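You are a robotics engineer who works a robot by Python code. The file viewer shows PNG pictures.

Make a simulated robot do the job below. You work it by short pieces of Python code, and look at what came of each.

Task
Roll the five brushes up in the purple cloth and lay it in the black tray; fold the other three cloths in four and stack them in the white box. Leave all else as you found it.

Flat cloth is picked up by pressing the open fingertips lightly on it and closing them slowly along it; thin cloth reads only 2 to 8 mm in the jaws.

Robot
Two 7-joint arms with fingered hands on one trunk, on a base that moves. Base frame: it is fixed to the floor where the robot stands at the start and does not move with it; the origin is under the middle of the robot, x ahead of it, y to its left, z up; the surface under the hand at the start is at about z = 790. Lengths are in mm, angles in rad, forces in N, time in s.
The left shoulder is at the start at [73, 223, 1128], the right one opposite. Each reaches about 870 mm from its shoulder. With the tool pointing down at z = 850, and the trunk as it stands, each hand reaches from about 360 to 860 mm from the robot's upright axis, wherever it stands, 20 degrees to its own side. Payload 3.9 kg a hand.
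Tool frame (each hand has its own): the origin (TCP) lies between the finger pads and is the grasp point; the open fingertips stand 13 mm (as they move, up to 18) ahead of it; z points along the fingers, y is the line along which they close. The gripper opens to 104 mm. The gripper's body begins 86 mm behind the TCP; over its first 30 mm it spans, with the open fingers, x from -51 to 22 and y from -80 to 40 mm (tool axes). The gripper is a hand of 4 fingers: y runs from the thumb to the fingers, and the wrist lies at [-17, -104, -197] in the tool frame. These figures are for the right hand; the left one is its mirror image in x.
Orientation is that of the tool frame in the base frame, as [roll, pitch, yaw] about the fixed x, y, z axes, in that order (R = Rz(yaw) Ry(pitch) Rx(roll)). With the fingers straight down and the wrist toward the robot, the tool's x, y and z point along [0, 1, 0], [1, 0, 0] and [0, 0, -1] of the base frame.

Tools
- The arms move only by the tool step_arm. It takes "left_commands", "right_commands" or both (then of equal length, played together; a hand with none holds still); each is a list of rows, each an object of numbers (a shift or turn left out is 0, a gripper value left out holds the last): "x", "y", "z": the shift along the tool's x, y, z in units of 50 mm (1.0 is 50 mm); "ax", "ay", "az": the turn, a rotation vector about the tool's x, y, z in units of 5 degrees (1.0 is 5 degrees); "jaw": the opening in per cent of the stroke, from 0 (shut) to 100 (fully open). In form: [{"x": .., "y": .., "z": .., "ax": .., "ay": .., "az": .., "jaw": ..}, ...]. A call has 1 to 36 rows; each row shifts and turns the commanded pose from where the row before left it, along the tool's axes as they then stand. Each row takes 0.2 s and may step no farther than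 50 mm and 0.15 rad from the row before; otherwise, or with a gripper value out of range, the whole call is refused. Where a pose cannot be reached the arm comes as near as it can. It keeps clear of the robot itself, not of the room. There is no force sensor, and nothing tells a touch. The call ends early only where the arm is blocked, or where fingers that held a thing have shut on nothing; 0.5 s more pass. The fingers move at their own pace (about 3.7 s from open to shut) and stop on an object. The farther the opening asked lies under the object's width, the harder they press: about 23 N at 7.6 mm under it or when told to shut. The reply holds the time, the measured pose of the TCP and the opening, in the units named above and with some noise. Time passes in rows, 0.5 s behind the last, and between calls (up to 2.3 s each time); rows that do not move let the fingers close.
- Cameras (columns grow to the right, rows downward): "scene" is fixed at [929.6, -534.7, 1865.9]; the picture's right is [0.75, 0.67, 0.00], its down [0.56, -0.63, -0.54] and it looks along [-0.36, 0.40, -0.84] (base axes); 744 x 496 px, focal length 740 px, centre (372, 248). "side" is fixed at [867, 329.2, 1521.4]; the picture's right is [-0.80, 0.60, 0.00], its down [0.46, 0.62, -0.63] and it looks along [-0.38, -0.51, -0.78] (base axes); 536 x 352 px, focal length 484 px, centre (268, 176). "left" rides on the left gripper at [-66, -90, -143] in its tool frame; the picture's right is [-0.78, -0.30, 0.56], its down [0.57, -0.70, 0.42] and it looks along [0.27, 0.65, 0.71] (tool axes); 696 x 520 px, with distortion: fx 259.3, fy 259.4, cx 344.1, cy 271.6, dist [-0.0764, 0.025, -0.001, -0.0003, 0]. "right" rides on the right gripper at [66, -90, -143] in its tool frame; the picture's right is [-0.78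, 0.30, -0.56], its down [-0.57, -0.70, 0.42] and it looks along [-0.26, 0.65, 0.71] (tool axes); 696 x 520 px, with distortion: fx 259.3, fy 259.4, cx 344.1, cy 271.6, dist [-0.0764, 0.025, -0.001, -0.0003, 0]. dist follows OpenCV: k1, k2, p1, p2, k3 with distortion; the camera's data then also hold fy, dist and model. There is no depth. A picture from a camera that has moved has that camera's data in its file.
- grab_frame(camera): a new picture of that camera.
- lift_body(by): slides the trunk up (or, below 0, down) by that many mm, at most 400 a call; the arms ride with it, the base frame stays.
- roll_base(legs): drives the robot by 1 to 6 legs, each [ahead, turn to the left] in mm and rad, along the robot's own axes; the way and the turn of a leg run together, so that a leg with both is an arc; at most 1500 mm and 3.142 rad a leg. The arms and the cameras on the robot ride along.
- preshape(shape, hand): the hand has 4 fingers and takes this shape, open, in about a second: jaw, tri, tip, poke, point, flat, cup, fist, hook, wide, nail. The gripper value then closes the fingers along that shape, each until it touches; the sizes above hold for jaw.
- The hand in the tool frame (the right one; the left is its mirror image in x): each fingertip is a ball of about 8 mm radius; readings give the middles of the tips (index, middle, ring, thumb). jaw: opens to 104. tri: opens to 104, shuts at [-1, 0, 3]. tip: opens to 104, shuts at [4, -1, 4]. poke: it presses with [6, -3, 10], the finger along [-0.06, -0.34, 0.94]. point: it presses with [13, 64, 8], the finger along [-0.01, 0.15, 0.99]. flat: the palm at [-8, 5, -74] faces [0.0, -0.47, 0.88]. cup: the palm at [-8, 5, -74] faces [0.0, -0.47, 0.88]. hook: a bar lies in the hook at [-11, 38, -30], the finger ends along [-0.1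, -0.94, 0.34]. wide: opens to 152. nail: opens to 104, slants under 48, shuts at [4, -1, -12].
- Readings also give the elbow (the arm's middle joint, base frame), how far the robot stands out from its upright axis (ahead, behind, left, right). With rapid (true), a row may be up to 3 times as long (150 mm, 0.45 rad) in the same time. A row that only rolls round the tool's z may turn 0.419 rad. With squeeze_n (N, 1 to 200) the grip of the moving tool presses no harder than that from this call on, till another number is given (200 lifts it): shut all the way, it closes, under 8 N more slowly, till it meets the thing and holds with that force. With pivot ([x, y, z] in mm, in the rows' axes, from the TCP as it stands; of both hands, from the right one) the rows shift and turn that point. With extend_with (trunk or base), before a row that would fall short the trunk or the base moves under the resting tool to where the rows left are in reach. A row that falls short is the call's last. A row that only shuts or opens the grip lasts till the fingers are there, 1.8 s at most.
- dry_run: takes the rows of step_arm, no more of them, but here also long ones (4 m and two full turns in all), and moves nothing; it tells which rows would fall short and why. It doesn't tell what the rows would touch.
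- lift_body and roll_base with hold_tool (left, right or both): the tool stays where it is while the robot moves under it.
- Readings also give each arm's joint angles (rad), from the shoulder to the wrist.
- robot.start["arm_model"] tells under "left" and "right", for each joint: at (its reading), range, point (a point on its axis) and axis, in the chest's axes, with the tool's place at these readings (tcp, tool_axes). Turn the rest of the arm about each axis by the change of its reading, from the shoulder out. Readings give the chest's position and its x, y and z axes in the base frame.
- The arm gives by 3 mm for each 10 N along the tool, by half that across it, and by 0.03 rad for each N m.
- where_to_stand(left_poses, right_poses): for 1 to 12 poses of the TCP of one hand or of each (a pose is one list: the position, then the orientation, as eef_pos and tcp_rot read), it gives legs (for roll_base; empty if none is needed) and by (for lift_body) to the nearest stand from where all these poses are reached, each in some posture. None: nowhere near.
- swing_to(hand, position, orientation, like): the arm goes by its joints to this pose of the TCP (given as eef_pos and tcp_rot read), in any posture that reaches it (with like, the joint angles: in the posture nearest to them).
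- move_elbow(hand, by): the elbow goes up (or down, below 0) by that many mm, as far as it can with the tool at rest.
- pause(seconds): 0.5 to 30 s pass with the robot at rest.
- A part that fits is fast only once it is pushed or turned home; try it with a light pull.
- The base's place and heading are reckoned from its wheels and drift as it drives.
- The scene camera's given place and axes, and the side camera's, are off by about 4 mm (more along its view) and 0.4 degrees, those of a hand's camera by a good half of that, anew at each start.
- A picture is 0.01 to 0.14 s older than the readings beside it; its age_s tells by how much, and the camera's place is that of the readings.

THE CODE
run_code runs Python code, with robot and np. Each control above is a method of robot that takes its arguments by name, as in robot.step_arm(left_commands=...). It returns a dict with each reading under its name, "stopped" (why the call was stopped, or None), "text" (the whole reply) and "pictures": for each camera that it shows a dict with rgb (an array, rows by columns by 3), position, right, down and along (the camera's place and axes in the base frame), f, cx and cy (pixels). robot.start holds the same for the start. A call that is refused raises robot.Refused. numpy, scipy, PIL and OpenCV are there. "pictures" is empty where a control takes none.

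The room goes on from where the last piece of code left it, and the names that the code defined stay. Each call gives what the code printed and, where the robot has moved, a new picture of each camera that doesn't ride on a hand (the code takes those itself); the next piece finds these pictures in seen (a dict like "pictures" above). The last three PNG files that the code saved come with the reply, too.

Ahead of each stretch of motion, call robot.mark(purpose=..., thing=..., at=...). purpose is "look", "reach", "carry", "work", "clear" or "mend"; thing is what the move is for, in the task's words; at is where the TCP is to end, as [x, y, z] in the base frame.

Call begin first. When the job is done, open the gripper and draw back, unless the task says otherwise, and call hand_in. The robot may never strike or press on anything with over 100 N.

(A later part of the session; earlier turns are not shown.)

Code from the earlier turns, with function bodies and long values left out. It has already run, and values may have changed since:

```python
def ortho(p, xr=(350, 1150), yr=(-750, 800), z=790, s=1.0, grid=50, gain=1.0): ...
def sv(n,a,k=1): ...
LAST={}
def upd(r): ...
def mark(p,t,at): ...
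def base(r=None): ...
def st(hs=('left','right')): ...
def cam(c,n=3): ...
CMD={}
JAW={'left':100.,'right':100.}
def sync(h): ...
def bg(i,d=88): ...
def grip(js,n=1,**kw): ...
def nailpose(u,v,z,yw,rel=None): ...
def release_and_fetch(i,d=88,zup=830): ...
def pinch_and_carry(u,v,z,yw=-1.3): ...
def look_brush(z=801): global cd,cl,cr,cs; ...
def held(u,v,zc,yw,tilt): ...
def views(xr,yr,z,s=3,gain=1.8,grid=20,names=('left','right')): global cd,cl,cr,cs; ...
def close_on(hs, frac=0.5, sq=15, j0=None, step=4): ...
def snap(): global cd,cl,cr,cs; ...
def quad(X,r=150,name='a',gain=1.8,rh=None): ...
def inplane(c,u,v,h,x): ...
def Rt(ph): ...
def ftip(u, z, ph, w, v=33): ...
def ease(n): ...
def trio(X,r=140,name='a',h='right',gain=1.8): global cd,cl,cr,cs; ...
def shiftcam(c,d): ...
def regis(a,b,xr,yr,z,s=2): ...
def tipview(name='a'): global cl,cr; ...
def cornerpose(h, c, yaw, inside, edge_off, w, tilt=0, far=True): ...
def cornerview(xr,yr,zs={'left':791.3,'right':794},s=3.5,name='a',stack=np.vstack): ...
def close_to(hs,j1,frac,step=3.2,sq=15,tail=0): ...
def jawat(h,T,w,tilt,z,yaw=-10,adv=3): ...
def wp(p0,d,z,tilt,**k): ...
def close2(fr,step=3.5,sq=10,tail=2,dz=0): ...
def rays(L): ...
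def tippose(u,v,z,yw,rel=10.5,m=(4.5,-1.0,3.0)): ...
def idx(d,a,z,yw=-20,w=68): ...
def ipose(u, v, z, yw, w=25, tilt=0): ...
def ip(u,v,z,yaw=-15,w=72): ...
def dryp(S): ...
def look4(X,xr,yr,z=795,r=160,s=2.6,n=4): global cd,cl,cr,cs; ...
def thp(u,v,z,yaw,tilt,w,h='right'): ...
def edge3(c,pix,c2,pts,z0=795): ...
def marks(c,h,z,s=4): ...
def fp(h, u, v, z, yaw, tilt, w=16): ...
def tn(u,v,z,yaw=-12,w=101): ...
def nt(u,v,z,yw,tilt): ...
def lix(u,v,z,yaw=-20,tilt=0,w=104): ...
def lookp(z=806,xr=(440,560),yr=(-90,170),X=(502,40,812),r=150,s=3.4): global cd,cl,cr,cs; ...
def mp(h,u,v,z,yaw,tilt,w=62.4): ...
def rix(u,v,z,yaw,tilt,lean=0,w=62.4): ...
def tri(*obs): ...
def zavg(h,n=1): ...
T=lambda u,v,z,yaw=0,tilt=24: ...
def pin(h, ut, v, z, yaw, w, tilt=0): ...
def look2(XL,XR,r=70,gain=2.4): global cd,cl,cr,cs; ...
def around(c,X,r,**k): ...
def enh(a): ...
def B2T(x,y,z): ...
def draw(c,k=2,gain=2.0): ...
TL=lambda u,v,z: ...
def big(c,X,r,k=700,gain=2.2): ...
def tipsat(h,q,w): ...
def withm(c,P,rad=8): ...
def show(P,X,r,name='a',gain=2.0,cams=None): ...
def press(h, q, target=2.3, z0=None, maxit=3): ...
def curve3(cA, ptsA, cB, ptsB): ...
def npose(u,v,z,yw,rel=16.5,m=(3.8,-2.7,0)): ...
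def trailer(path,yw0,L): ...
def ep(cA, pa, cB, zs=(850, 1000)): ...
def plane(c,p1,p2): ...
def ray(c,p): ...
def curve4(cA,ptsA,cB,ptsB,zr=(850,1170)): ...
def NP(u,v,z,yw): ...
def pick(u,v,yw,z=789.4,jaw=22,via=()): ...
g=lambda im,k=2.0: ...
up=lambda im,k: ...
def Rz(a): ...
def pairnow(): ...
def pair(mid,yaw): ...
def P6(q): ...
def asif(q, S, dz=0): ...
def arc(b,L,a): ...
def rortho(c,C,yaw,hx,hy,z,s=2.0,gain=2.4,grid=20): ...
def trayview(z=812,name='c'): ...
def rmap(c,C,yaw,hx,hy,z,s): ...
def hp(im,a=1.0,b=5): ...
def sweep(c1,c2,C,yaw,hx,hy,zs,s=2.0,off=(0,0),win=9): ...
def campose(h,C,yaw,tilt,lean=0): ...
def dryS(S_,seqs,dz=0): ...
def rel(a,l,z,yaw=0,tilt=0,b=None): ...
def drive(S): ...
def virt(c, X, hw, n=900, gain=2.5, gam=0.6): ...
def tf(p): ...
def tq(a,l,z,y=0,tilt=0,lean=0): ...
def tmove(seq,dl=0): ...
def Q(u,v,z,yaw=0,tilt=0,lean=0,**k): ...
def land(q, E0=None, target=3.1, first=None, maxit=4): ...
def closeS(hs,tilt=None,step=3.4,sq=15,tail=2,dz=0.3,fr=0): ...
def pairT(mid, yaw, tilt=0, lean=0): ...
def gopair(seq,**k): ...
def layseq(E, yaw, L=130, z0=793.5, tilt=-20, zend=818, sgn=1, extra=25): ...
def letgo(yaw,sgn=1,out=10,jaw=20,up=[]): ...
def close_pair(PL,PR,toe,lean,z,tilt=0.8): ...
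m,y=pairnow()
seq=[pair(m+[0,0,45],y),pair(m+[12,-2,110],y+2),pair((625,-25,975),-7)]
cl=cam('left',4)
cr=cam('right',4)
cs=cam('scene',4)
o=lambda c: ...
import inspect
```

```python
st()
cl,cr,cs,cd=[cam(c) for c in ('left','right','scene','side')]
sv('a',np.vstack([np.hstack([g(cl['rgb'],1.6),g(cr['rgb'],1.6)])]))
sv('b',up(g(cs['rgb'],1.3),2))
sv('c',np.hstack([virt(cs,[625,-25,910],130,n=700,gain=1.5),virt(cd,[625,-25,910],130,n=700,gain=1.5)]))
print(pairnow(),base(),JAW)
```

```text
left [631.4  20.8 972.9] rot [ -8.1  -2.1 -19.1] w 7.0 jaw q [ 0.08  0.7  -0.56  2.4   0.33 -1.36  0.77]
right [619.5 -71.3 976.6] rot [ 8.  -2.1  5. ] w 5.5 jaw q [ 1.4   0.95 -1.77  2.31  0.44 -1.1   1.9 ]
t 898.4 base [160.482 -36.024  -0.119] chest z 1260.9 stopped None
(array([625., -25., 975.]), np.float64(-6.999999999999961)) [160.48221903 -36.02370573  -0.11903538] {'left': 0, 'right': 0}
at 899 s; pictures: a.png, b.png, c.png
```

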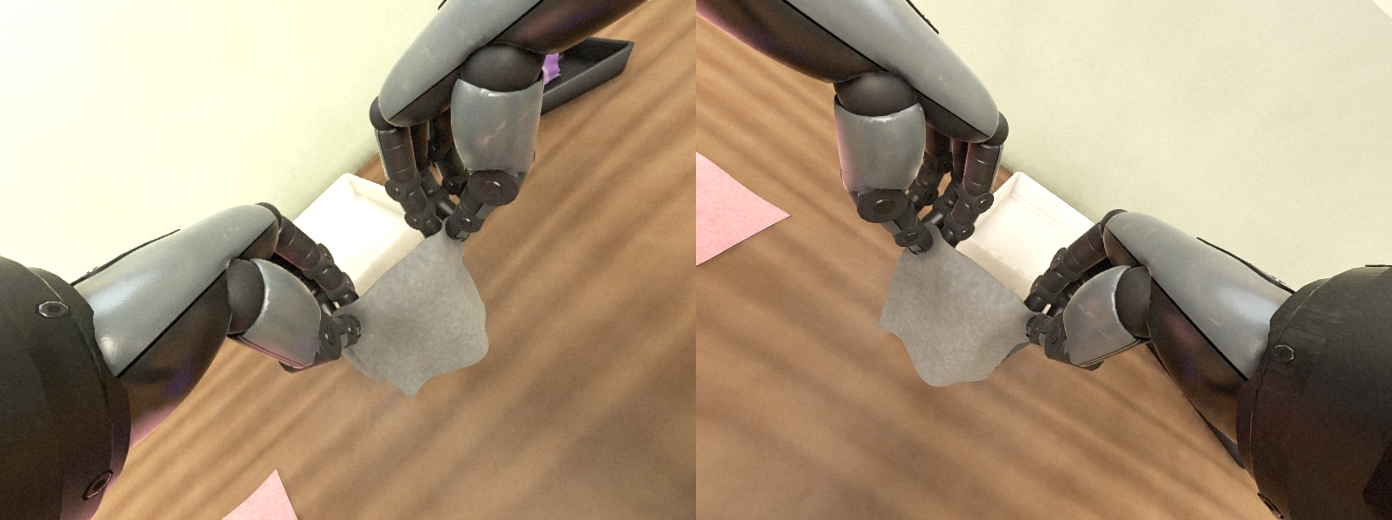

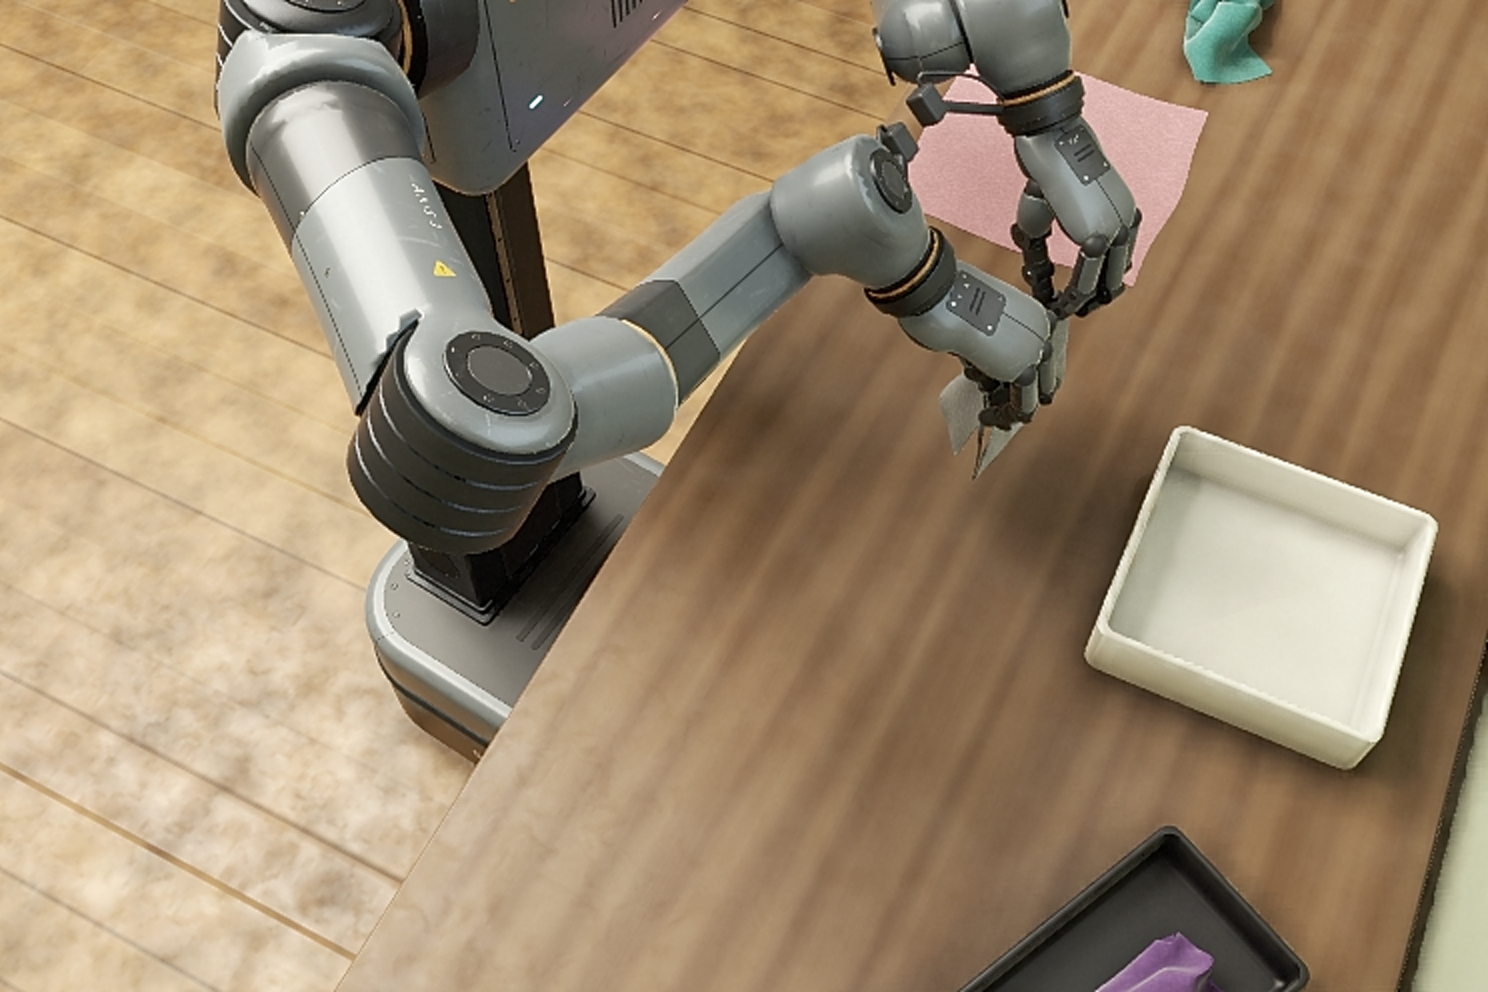

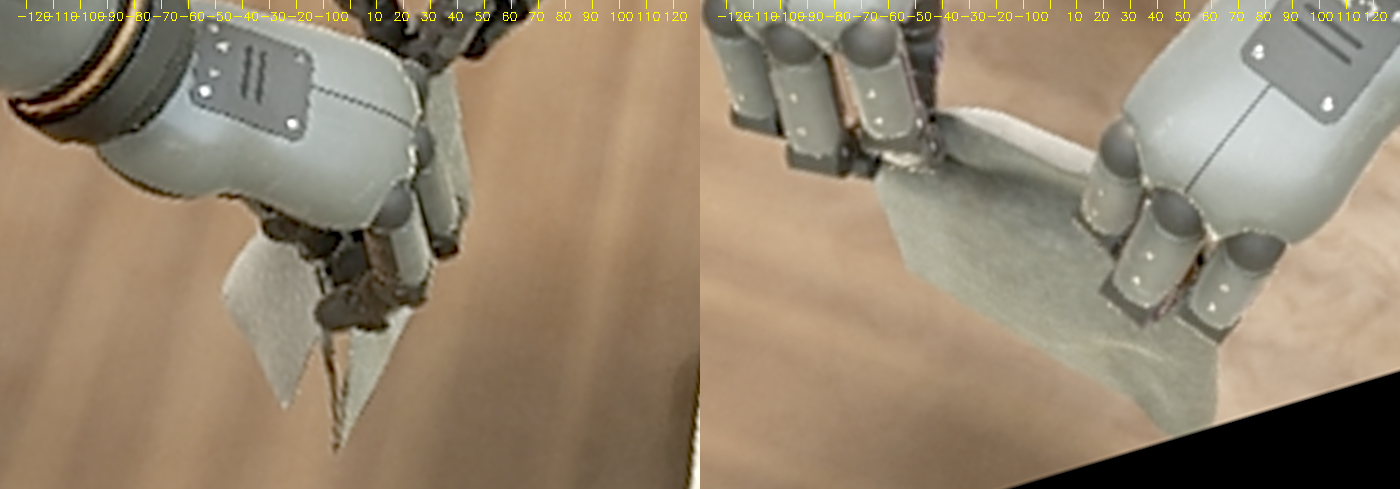

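```python
def boxseq(E=797,v=-54,z0=798,tilt=-16,zend=846,L=134,yaw=0):
    H=L-6; a_end=np.sqrt(H**2-(zend-z0)**2)-6
    pts=[(-60,854+H+22-z0,0),(-14,854+H+12-z0,0),(-8,H+10,0),(14,H-8,0.2),(52,H*0.72,0.55),(a_end,zend-z0,1)]
    return [pairT([E+a,v,z0+z],yaw,tilt*k) for a,z,k in pts]
sq=boxseq()
for s in sq: print(((s[0]['p']+s[1]['p'])/2).round(0))
b=base()
for d in (60,90,120):
  for dz in (0,-60):
    S=arc(b,d,0); print(d,dz,S.round(2)); dryS(S,{'left':[s[0] for s in sq],'right':[s[1] for s in sq]},dz)
print({k:v for k,v in LAST.items() if 'stand' in k or 'elbow' in k})
```

```text
[ 737.  -54. 1004.]
[783. -54. 994.]
[789. -54. 936.]
[811. -54. 918.]
[849. -54. 890.]
[910. -54. 846.]
60 0 [220.06 -43.15  -0.12]
every row is in reach
60 -60 [220.06 -43.15  -0.12]
every row is in reach
90 0 [249.85 -46.71  -0.12]
every row is in reach
90 -60 [249.85 -46.71  -0.12]
every row is in reach
120 0 [279.63 -50.27  -0.12]
every row is in reach
120 -60 [279.63 -50.27  -0.12]
every row is in reach
{'left_elbow': [224.0, 418.0, 1034.1], 'right_elbow': [549.2, -315.9, 1275.8], 'stands out': [520.0, 240.0, 480.0, 450.0]}
at 899 s; pictures: scene, side
```

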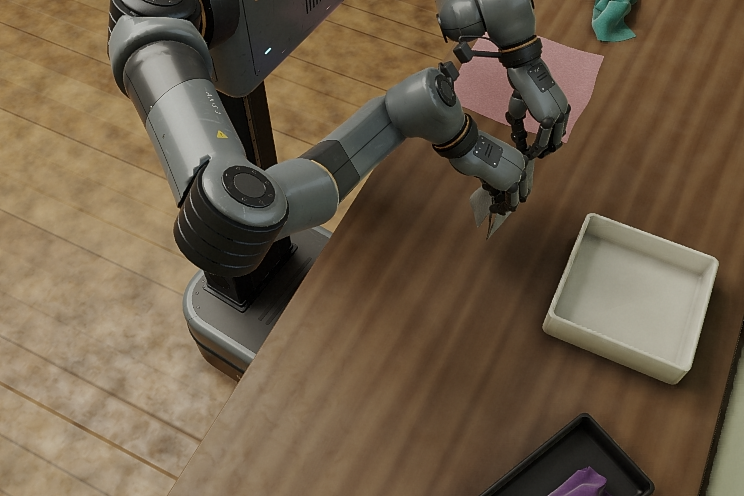

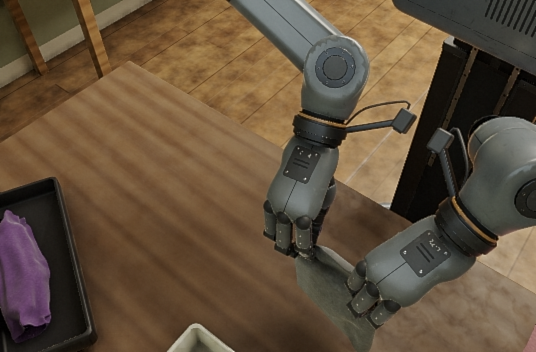

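```python
mark('carry','grey cloth folded in four, to the white box',[914,-54,850])
r=upd(robot.roll_base(legs=[[65.,0.]])); print(r['stopped'])
for h in ('left','right'): CMD[h]=sync(h)
print(pairnow(),base())
gopair([pair([735,-48,1006],-3),pair([812,-54,1000],0)],v=26,blend=25)
st()
cl,cr,cs,cd=[cam(c) for c in ('left','right','scene','side')]
o=lambda c:ortho(c,(730,1010),(-200,90),854,2.2,gain=1.2,grid=20)
sv('a',np.hstack([o(cl),o(cr)]))
sv('b',np.hstack([g(cl['rgb'],1.4),g(cr['rgb'],1.4)]))
sv('c',np.hstack([virt(cs,[830,-54,900],160,n=700,gain=1.3),virt(cd,[830,-54,900],160,n=700,gain=1.3)]))
```

```text
None
(array([689.35144721, -33.15589315, 974.78491367]), np.float64(-7.507795934975786)) [226.61432184 -44.78469757  -0.12503538]
left [812.4  -8.  997.8] rot [ -8.3  -1.9 -11.8] w 7.0 jaw q [ 0.42  0.57 -0.54  2.04  0.39 -1.41  0.81]
right [ 811.9 -100.6 1001.8] rot [ 8.  -2.  12.2] w 5.5 jaw q [ 1.51  0.91 -1.73  1.93  0.79 -0.74  1.49]
t 903.3 base [226.325 -44.706  -0.125] chest z 1261.9 stopped None
at 904 s; pictures: scene, side, a.png, b.png, c.png
```

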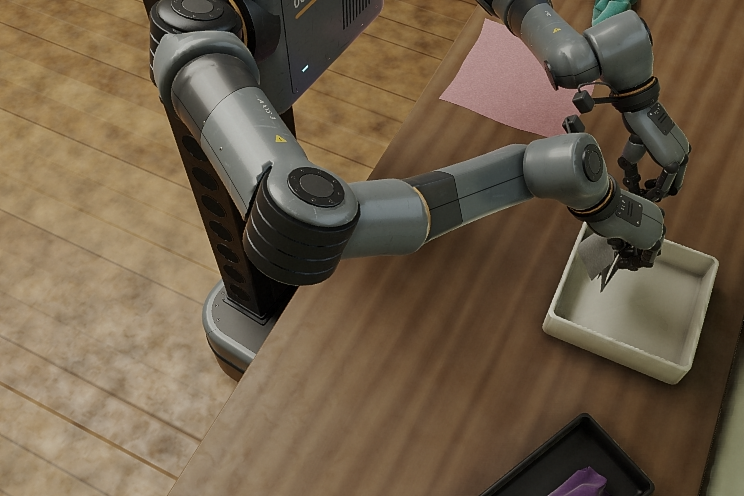

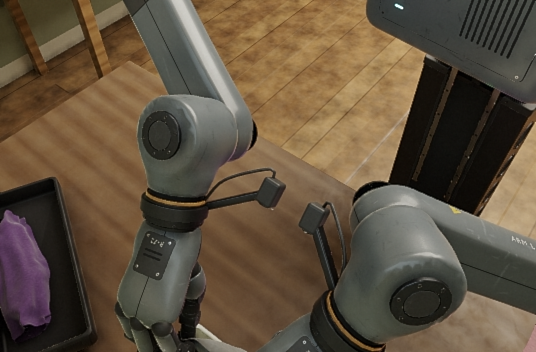

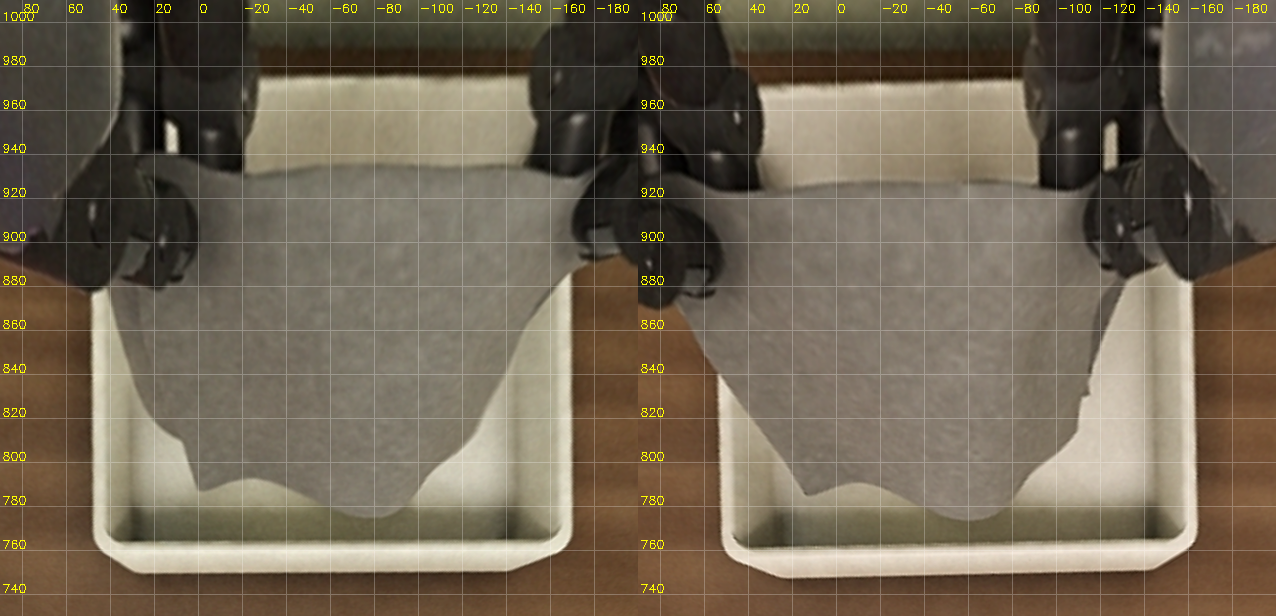

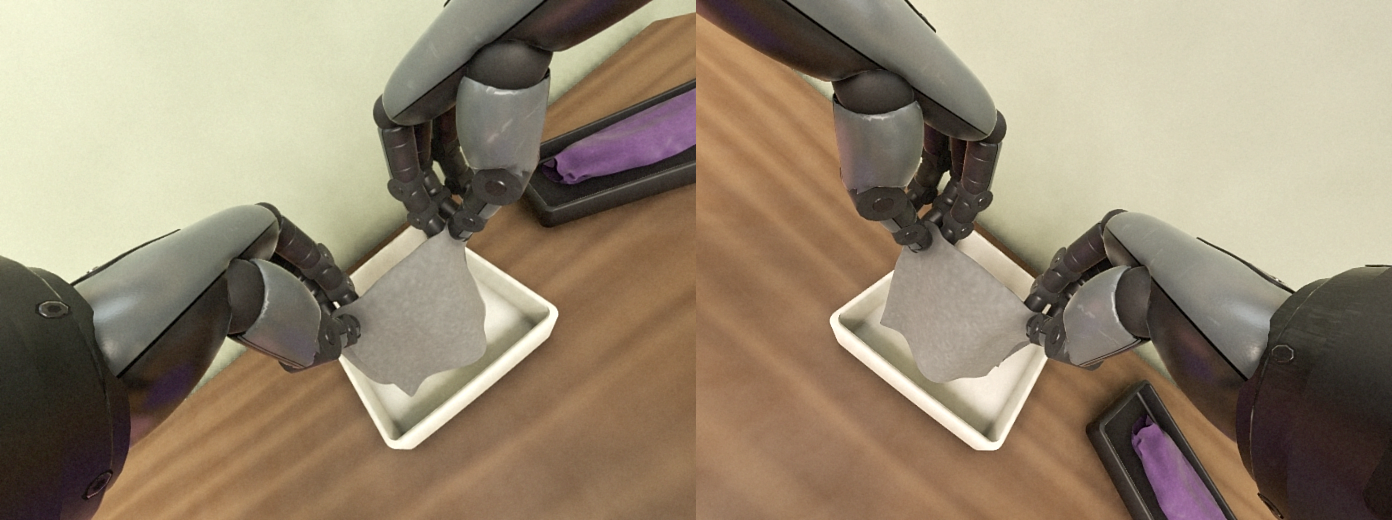

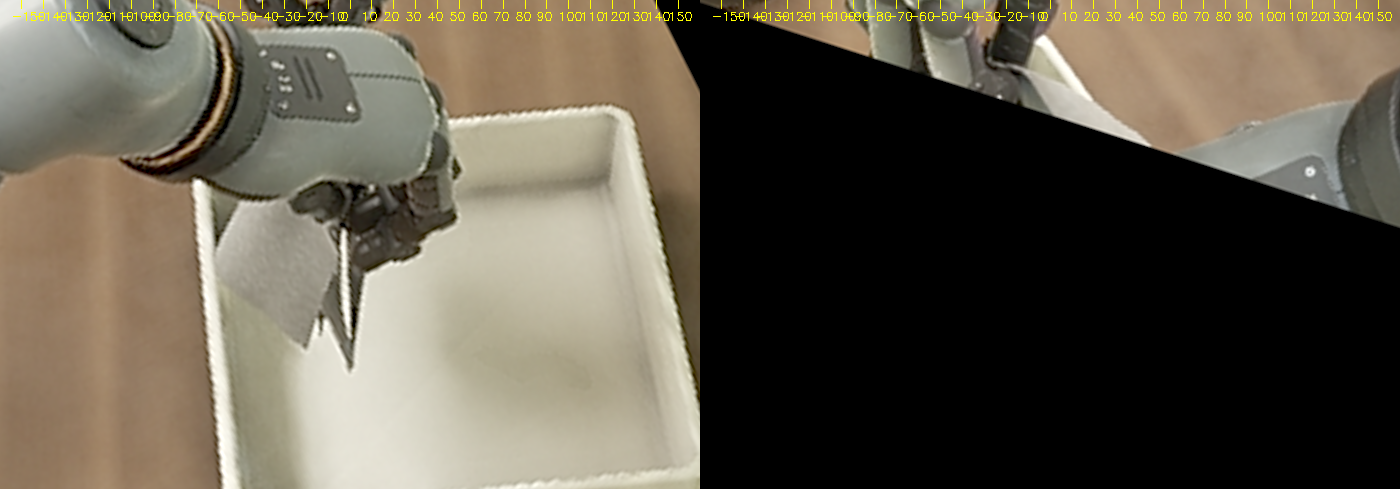

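```python
sq=[pairT([u,-55,z],0,t) for u,z,t in [(810,942,0),(828,920,-3),(866,890,-9),(914,850,-14)]]
gopair(sq,v=18,blend=22)
st()
cl,cr,cs,cd=[cam(c) for c in ('left','right','scene','side')]
o=lambda c:ortho(c,(730,1010),(-200,90),800,2.2,gain=1.2,grid=20)
sv('a',np.hstack([o(cl),o(cr)]))
sv('b',np.hstack([g(cl['rgb'],1.2),g(cr['rgb'],1.2)]))
sv('c',virt(cs,[860,-54,830],160,n=900,gain=1.3))
```

```text
left [913.8  -8.3 847.8] rot [-10.9  11.7 -12.1] w 7.0 jaw q [ 0.7   0.38 -0.62  1.18  0.64 -1.11  0.56]
right [ 913.3 -101.   851.4] rot [11.2 11.3 12.9] w 5.5 jaw q [ 1.35  0.3  -1.71  0.86  1.6  -0.62  0.62]
t 907.0 base [226.421 -44.732  -0.125] chest z 1261.3 stopped None
at 907 s; pictures: scene, side, a.png, b.png, c.png
```

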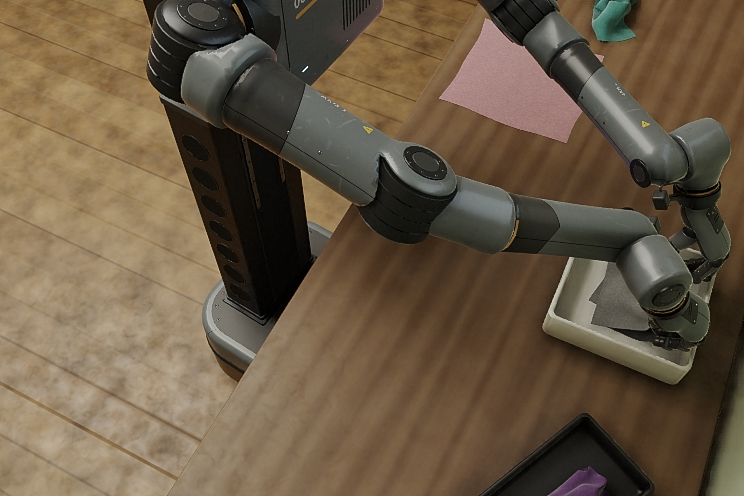

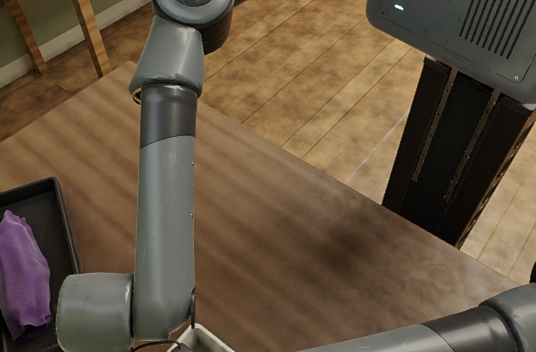

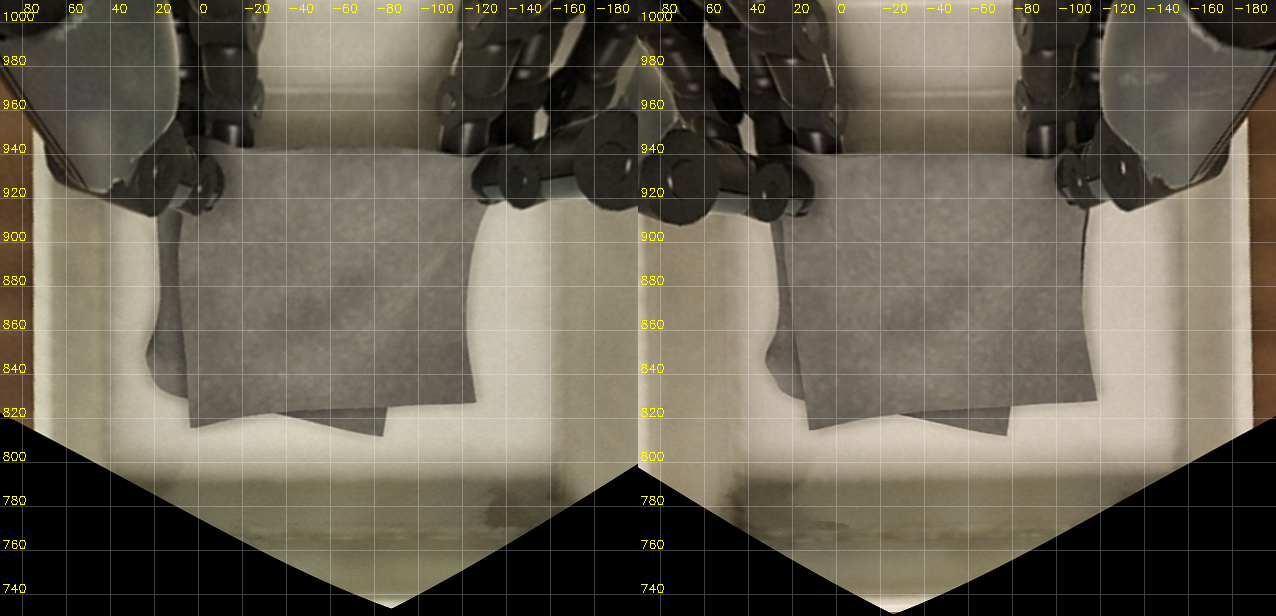

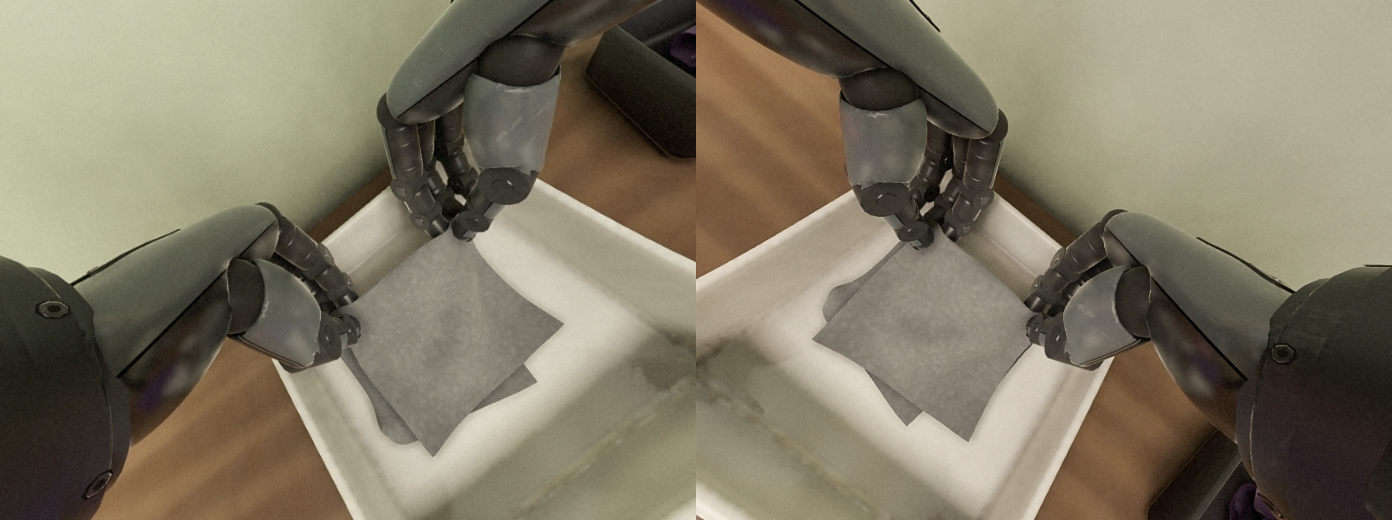

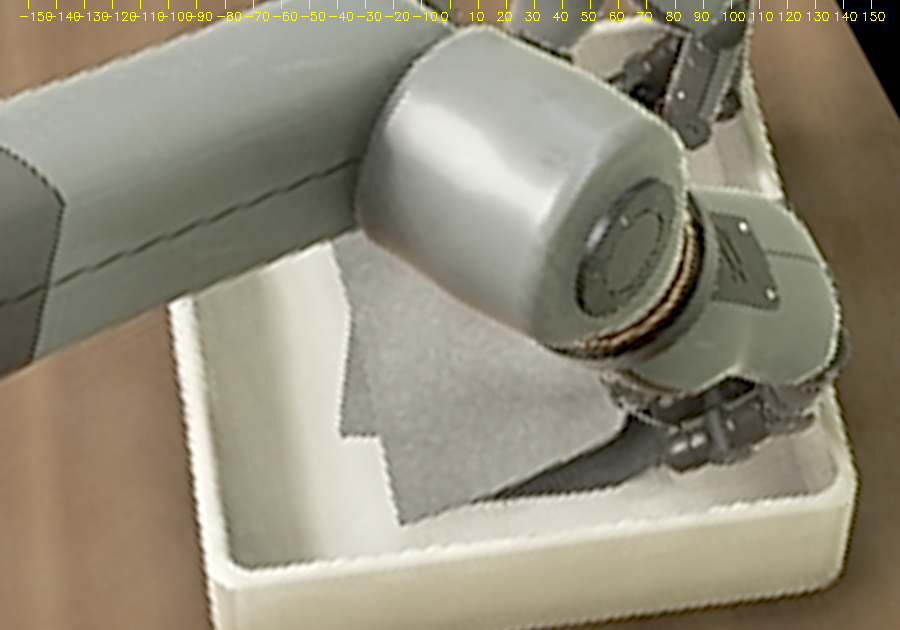

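```python
cl,cr,cs=[cam(c,6) for c in ('left','right','scene')]
o=lambda c:ortho(c,(795,950),(-145,45),801,3.8,gain=1.7,grid=0)
sv('a',np.hstack([o(cl),o(cr)]))
sv('c',virt(cs,[870,-100,815],80,n=900,gain=2.0))
```

```text
at 907 s; pictures: a.png, c.png
```

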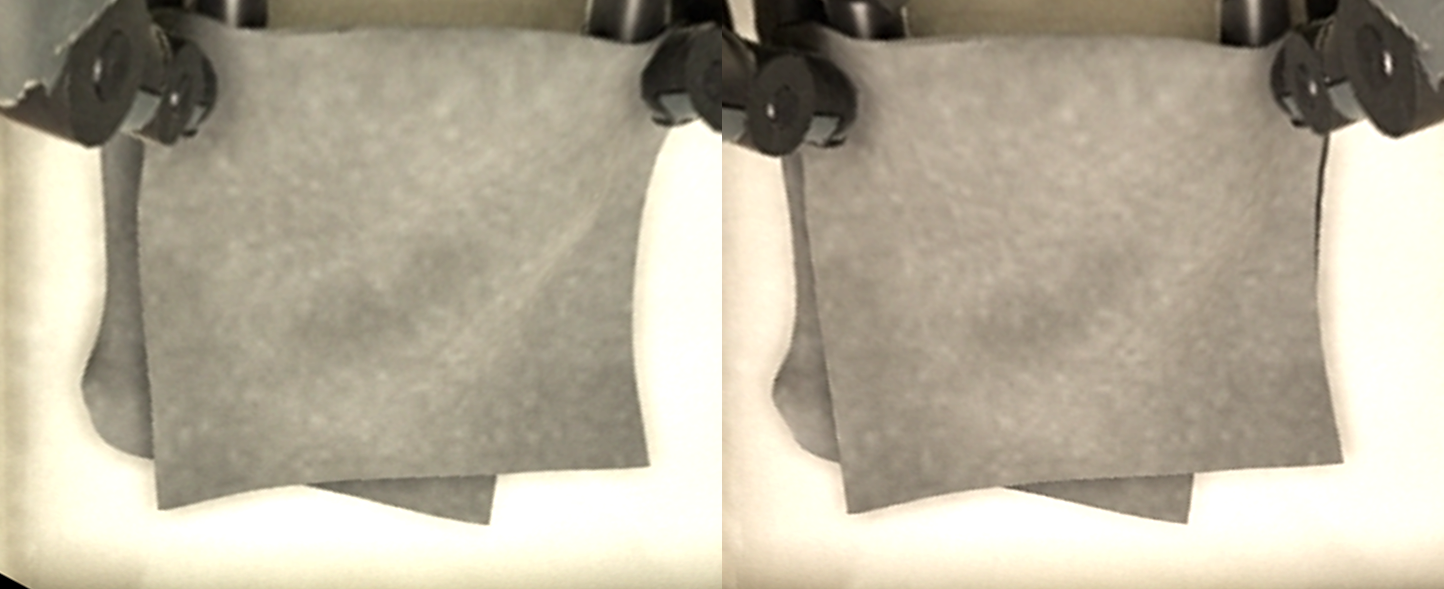

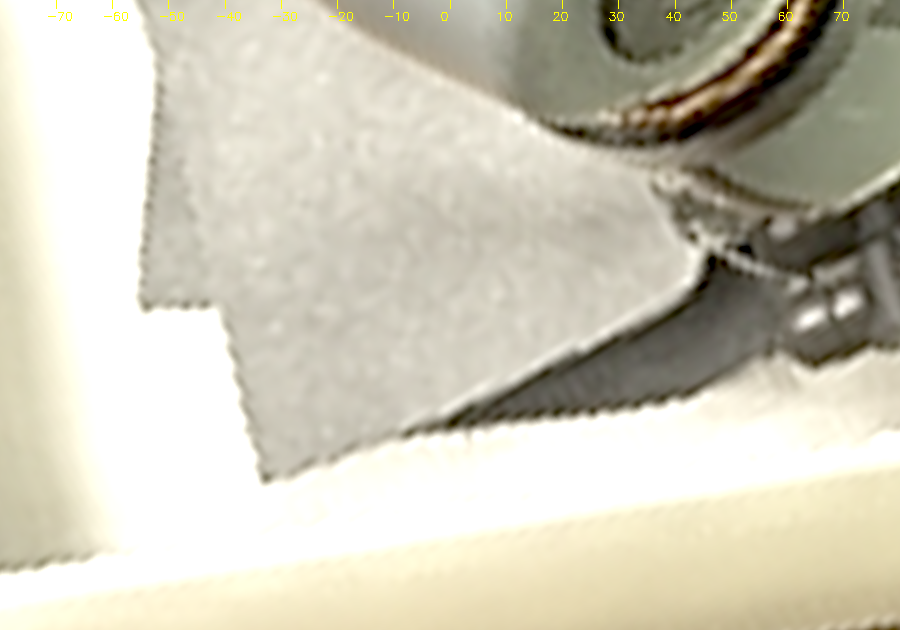

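```python
mark('mend','grey cloth: lower half buckled, lift to lay it again',[786,-55,950])
sq=[pairT([u,-55,z],0,t) for u,z,t in [(872,905,2),(825,945,4),(786,950,6)]]
gopair(sq,v=22,blend=25)
st()
cl,cr,cs,cd=[cam(c) for c in ('left','right','scene','side')]
o=lambda c:ortho(c,(730,930),(-170,60),815,3,gain=1.4,grid=20)
sv('a',np.hstack([o(cl),o(cr)]))
sv('b',np.hstack([g(cl['rgb'],1.2),g(cr['rgb'],1.2)]))
sv('c',virt(cs,[790,-100,860],110,n=900,gain=1.6))
```

```text
left [785.9  -8.7 947.4] rot [ -9.6   5.6 -11.6] w 7.0 jaw q [ 0.38  0.57 -0.58  2.    0.44 -1.42  0.83]
right [ 786.  -100.9  951.5] rot [ 9.9  5.8 12.2] w 5.5 jaw q [ 1.56  0.85 -1.86  1.9   0.9  -0.66  1.5 ]
t 909.6 base [226.421 -44.732  -0.125] chest z 1261.7 stopped None
at 911 s; pictures: scene, side, a.png, b.png, c.png
```

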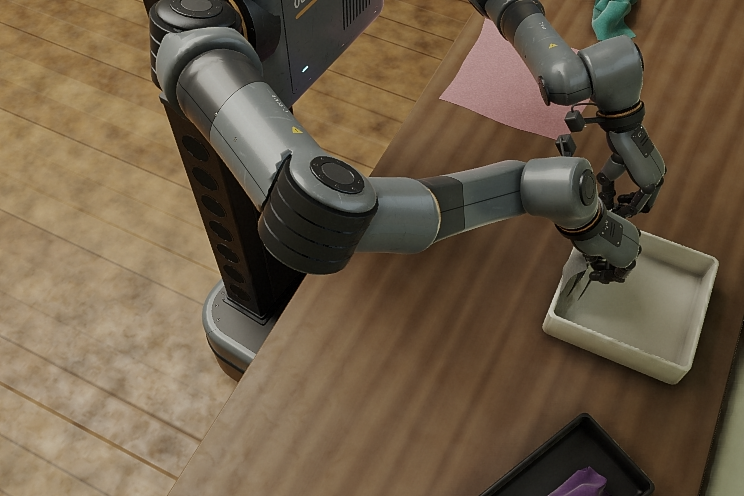

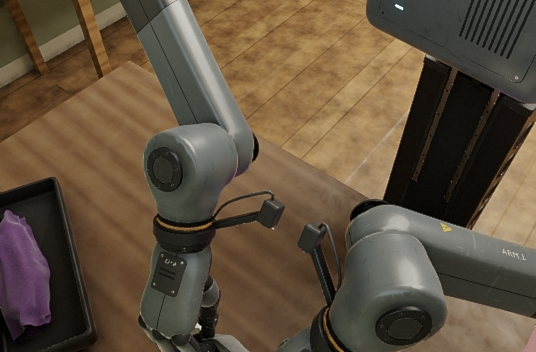

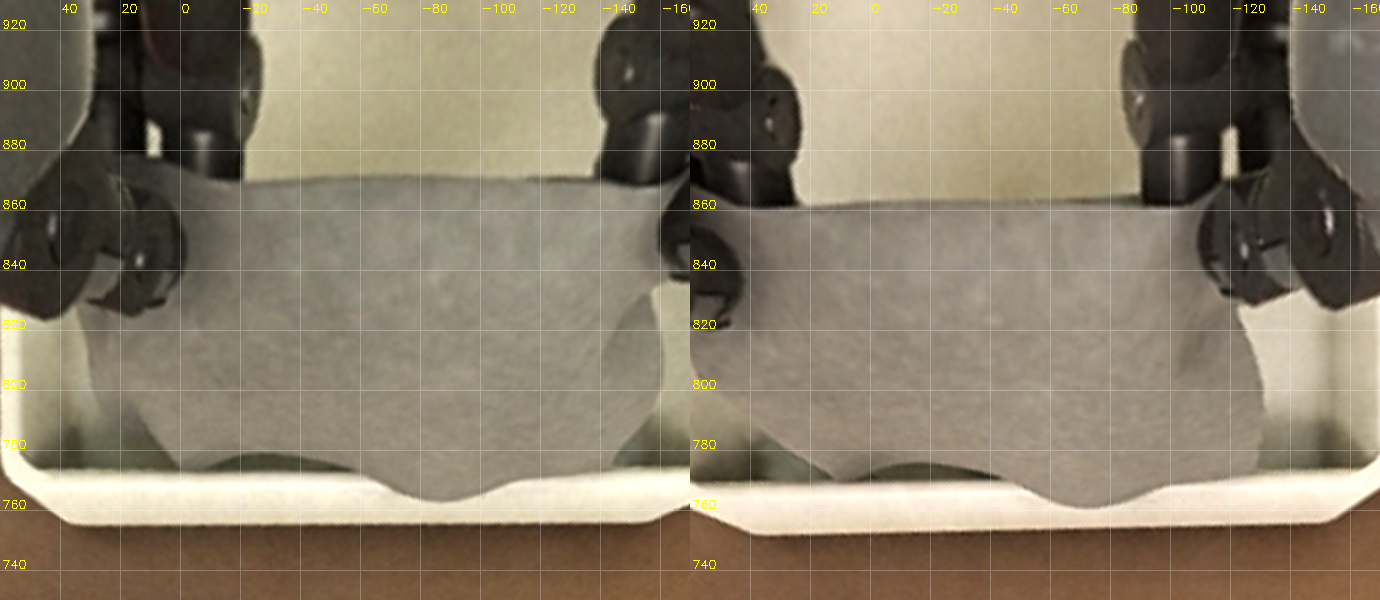

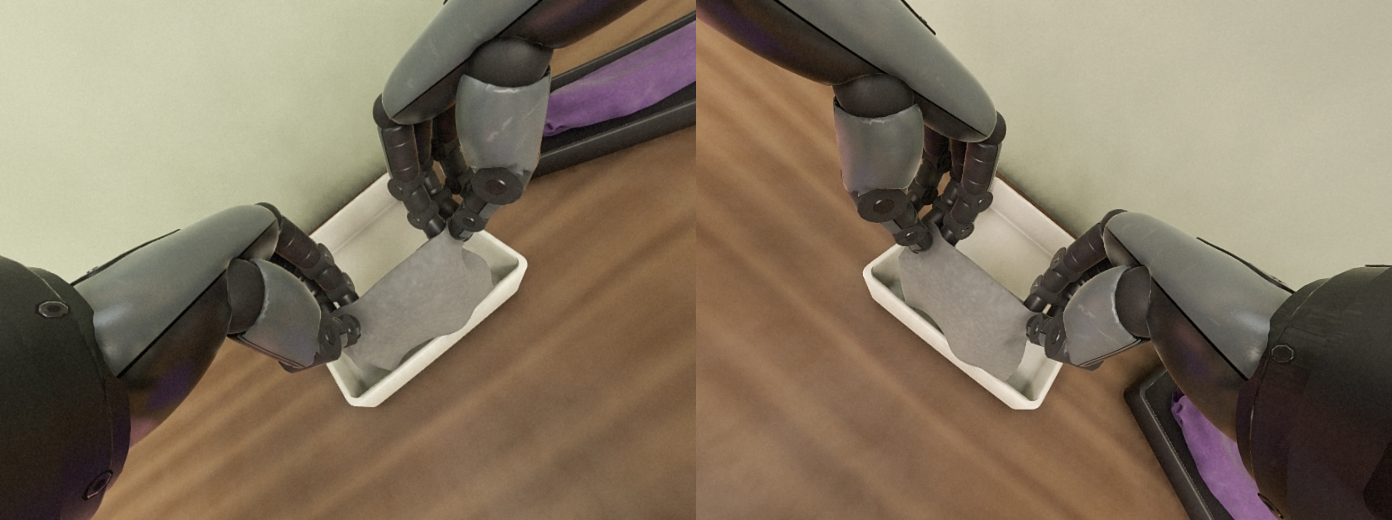

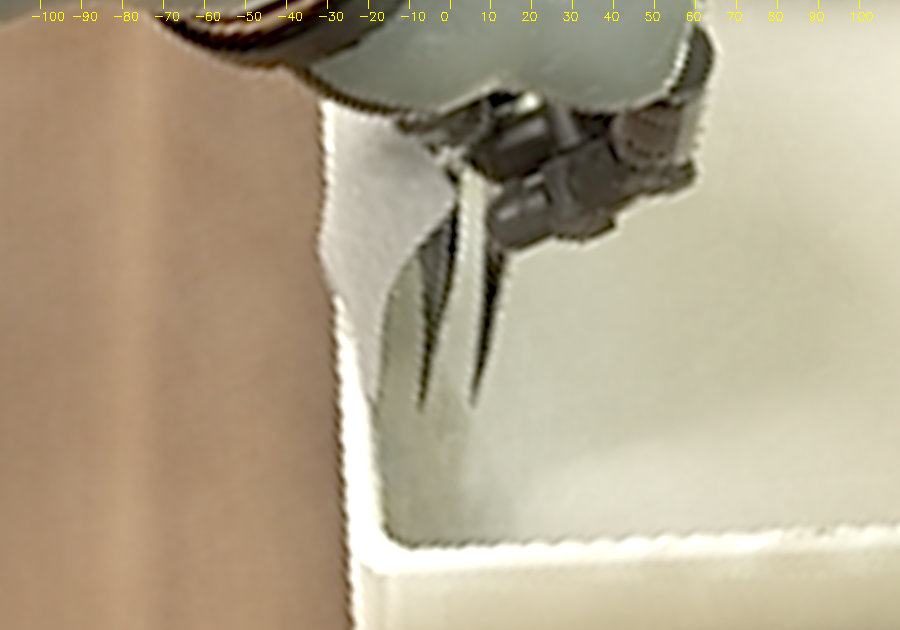

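```python
def vray(c,X,hw,n,px,py):
    a=np.array(X,float)-c['position']; a/=np.linalg.norm(a); r=np.cross(a,[0,0,1]); r/=np.linalg.norm(r); d=np.cross(a,r)
    return (c,np.array(X,float)+(px-n/2)*2*hw/n*r+(py-n*0.35)*2*hw/n*d)
X=[625,-25,910]
print(rays([vray(cs,X,130,700,337,450),vray(cd,X,130,700,205,268)]))
for px in [(472,405),(422,412),(378,400)]:
    c,P=vray(cs,[790,-100,860],110,900,*px); d=P-c['position']
    print([ (c['position']+d*(z-c['position'][2])/d[2]).round(0) for z in (810,825,840)])
```

```text
(array([631. , -84.1, 861.6]), [0.5, 0.5])
[array([796., -95., 810.]), array([ 795., -104.,  825.]), array([ 795., -114.,  840.])]
[array([783., -96., 810.]), array([ 783., -106.,  825.]), array([ 782., -115.,  840.])]
[array([772., -92., 810.]), array([ 772., -101.,  825.]), array([ 772., -111.,  840.])]
at 911 s; pictures: none, as the robot has not moved
```

```python
n_=np.array([np.cos(np.radians(-7)),np.sin(np.radians(-7)),0]); P0=np.array([631.,-28,975])
for off in (0,7,14):
  out=[]
  for px in [(205,268),(340,345),(475,435),(518,345),(180,180)]:
    c,P=vray(cd,[625,-25,910],130,700,*px); d=P-c['position']; t=(off+(P0-c['position'])@n_)/(d@n_); out.append((c['position']+d*t-P0).round(0))
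  print(off,out)
```

```text
0 [array([  -7.,  -61., -132.]), array([   0.,    1., -144.]), array([   8.,   63., -170.]), array([  9.,  74., -69.]), array([ -8., -66., -62.])]
7 [array([   0.,  -56., -114.]), array([   8.,    4., -127.]), array([  15.,   65., -152.]), array([ 16.,  75., -53.]), array([ -1., -62., -47.])]
14 [array([  8., -52., -97.]), array([  15.,    7., -109.]), array([  22.,   66., -134.]), array([ 23.,  76., -37.]), array([  7., -57., -31.])]
at 911 s; pictures: none, as the robot has not moved
```

```python
mark('mend','grey cloth: lay it again in the white box',[918,-55,850])
sq=[pairT([u,-55,z],0,t) for u,z,t in [(790,940,0),(826,930,-1),(864,911,-4),(896,884,-7),(918,850,-8)]]
gopair(sq,v=16,blend=18)
st()
cl,cr,cs,cd=[cam(c) for c in ('left','right','scene','side')]
o=lambda c:ortho(c,(765,960),(-145,45),801,3.6,gain=1.5,grid=20)
sv('a',np.hstack([o(cl),o(cr)]))
sv('c',virt(cs,[860,-80,815],120,n=900,gain=1.6))
```

```text
left [917.9  -9.6 847.9] rot [-11.5  13.6 -11.9] w 7.0 jaw q [ 0.74  0.37 -0.62  1.12  0.68 -1.12  0.55]
right [ 917.4 -101.   851.9] rot [11.6 13.2 12.8] w 5.5 jaw q [ 1.35  0.23 -1.68  0.73  1.69 -0.68  0.51]
t 913.7 base [226.421 -44.732  -0.125] chest z 1260.2 stopped None
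at 914 s; pictures: scene, side, a.png, c.png
```

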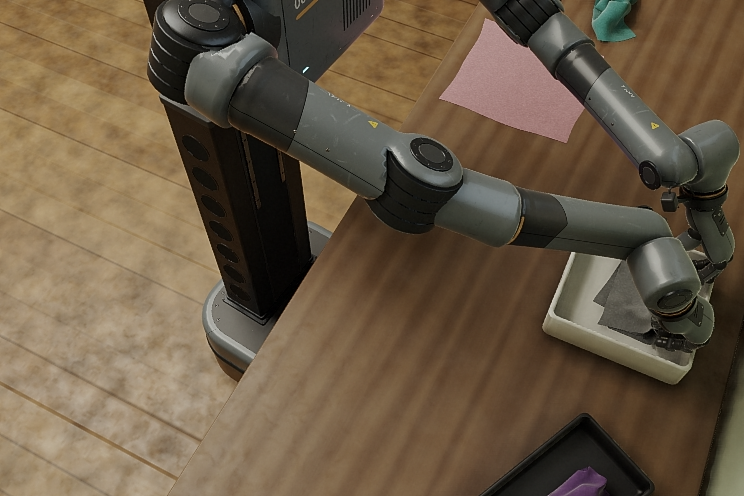

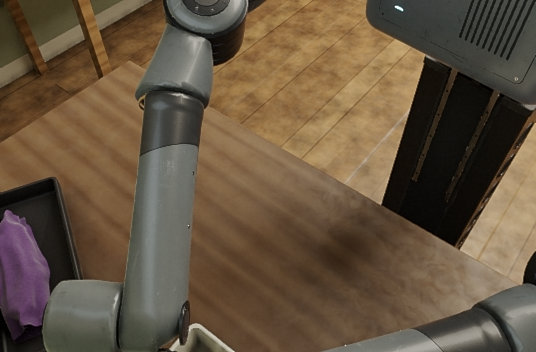

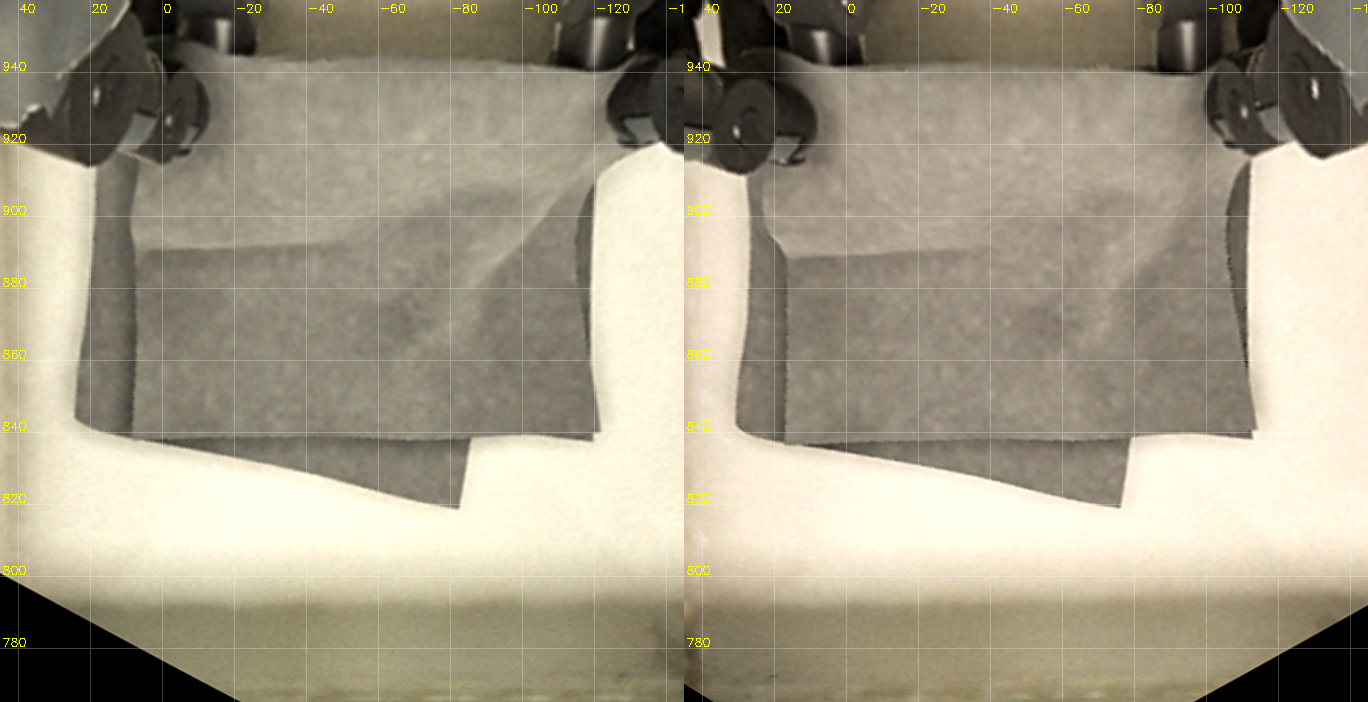

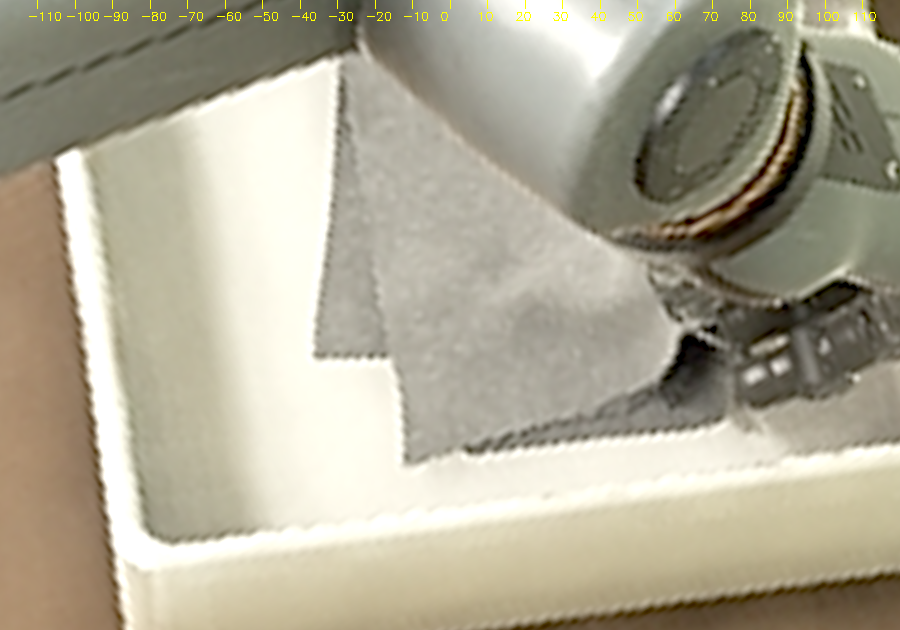

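```python
mark('carry','grey cloth into the white box',[933,-55,856])
gopair([pairT([933,-55,856],0,8)],v=12)
cl,cr,cs=[cam(c) for c in ('left','right','scene')]
o=lambda c:ortho(c,(765,990),(-145,45),801,3.2,gain=1.5,grid=20)
sv('a',np.hstack([o(cl),o(cr)]))
sv('c',virt(cs,[900,-80,830],120,n=900,gain=1.6))
st()
```

```text
left [933.1  -9.3 854. ] rot [ -9.7   6.  -11.6] w 7.0 jaw q [ 0.7   0.39 -0.63  1.18  0.57 -1.02  0.58]
right [ 932.7 -100.9  857.7] rot [ 9.7  5.8 12.5] w 5.5 jaw q [ 1.4   0.3  -1.82  0.88  1.56 -0.49  0.73]
t 914.8 base [226.421 -44.732  -0.125] chest z 1260.6 stopped None
at 915 s; pictures: scene, side, a.png, c.png
```

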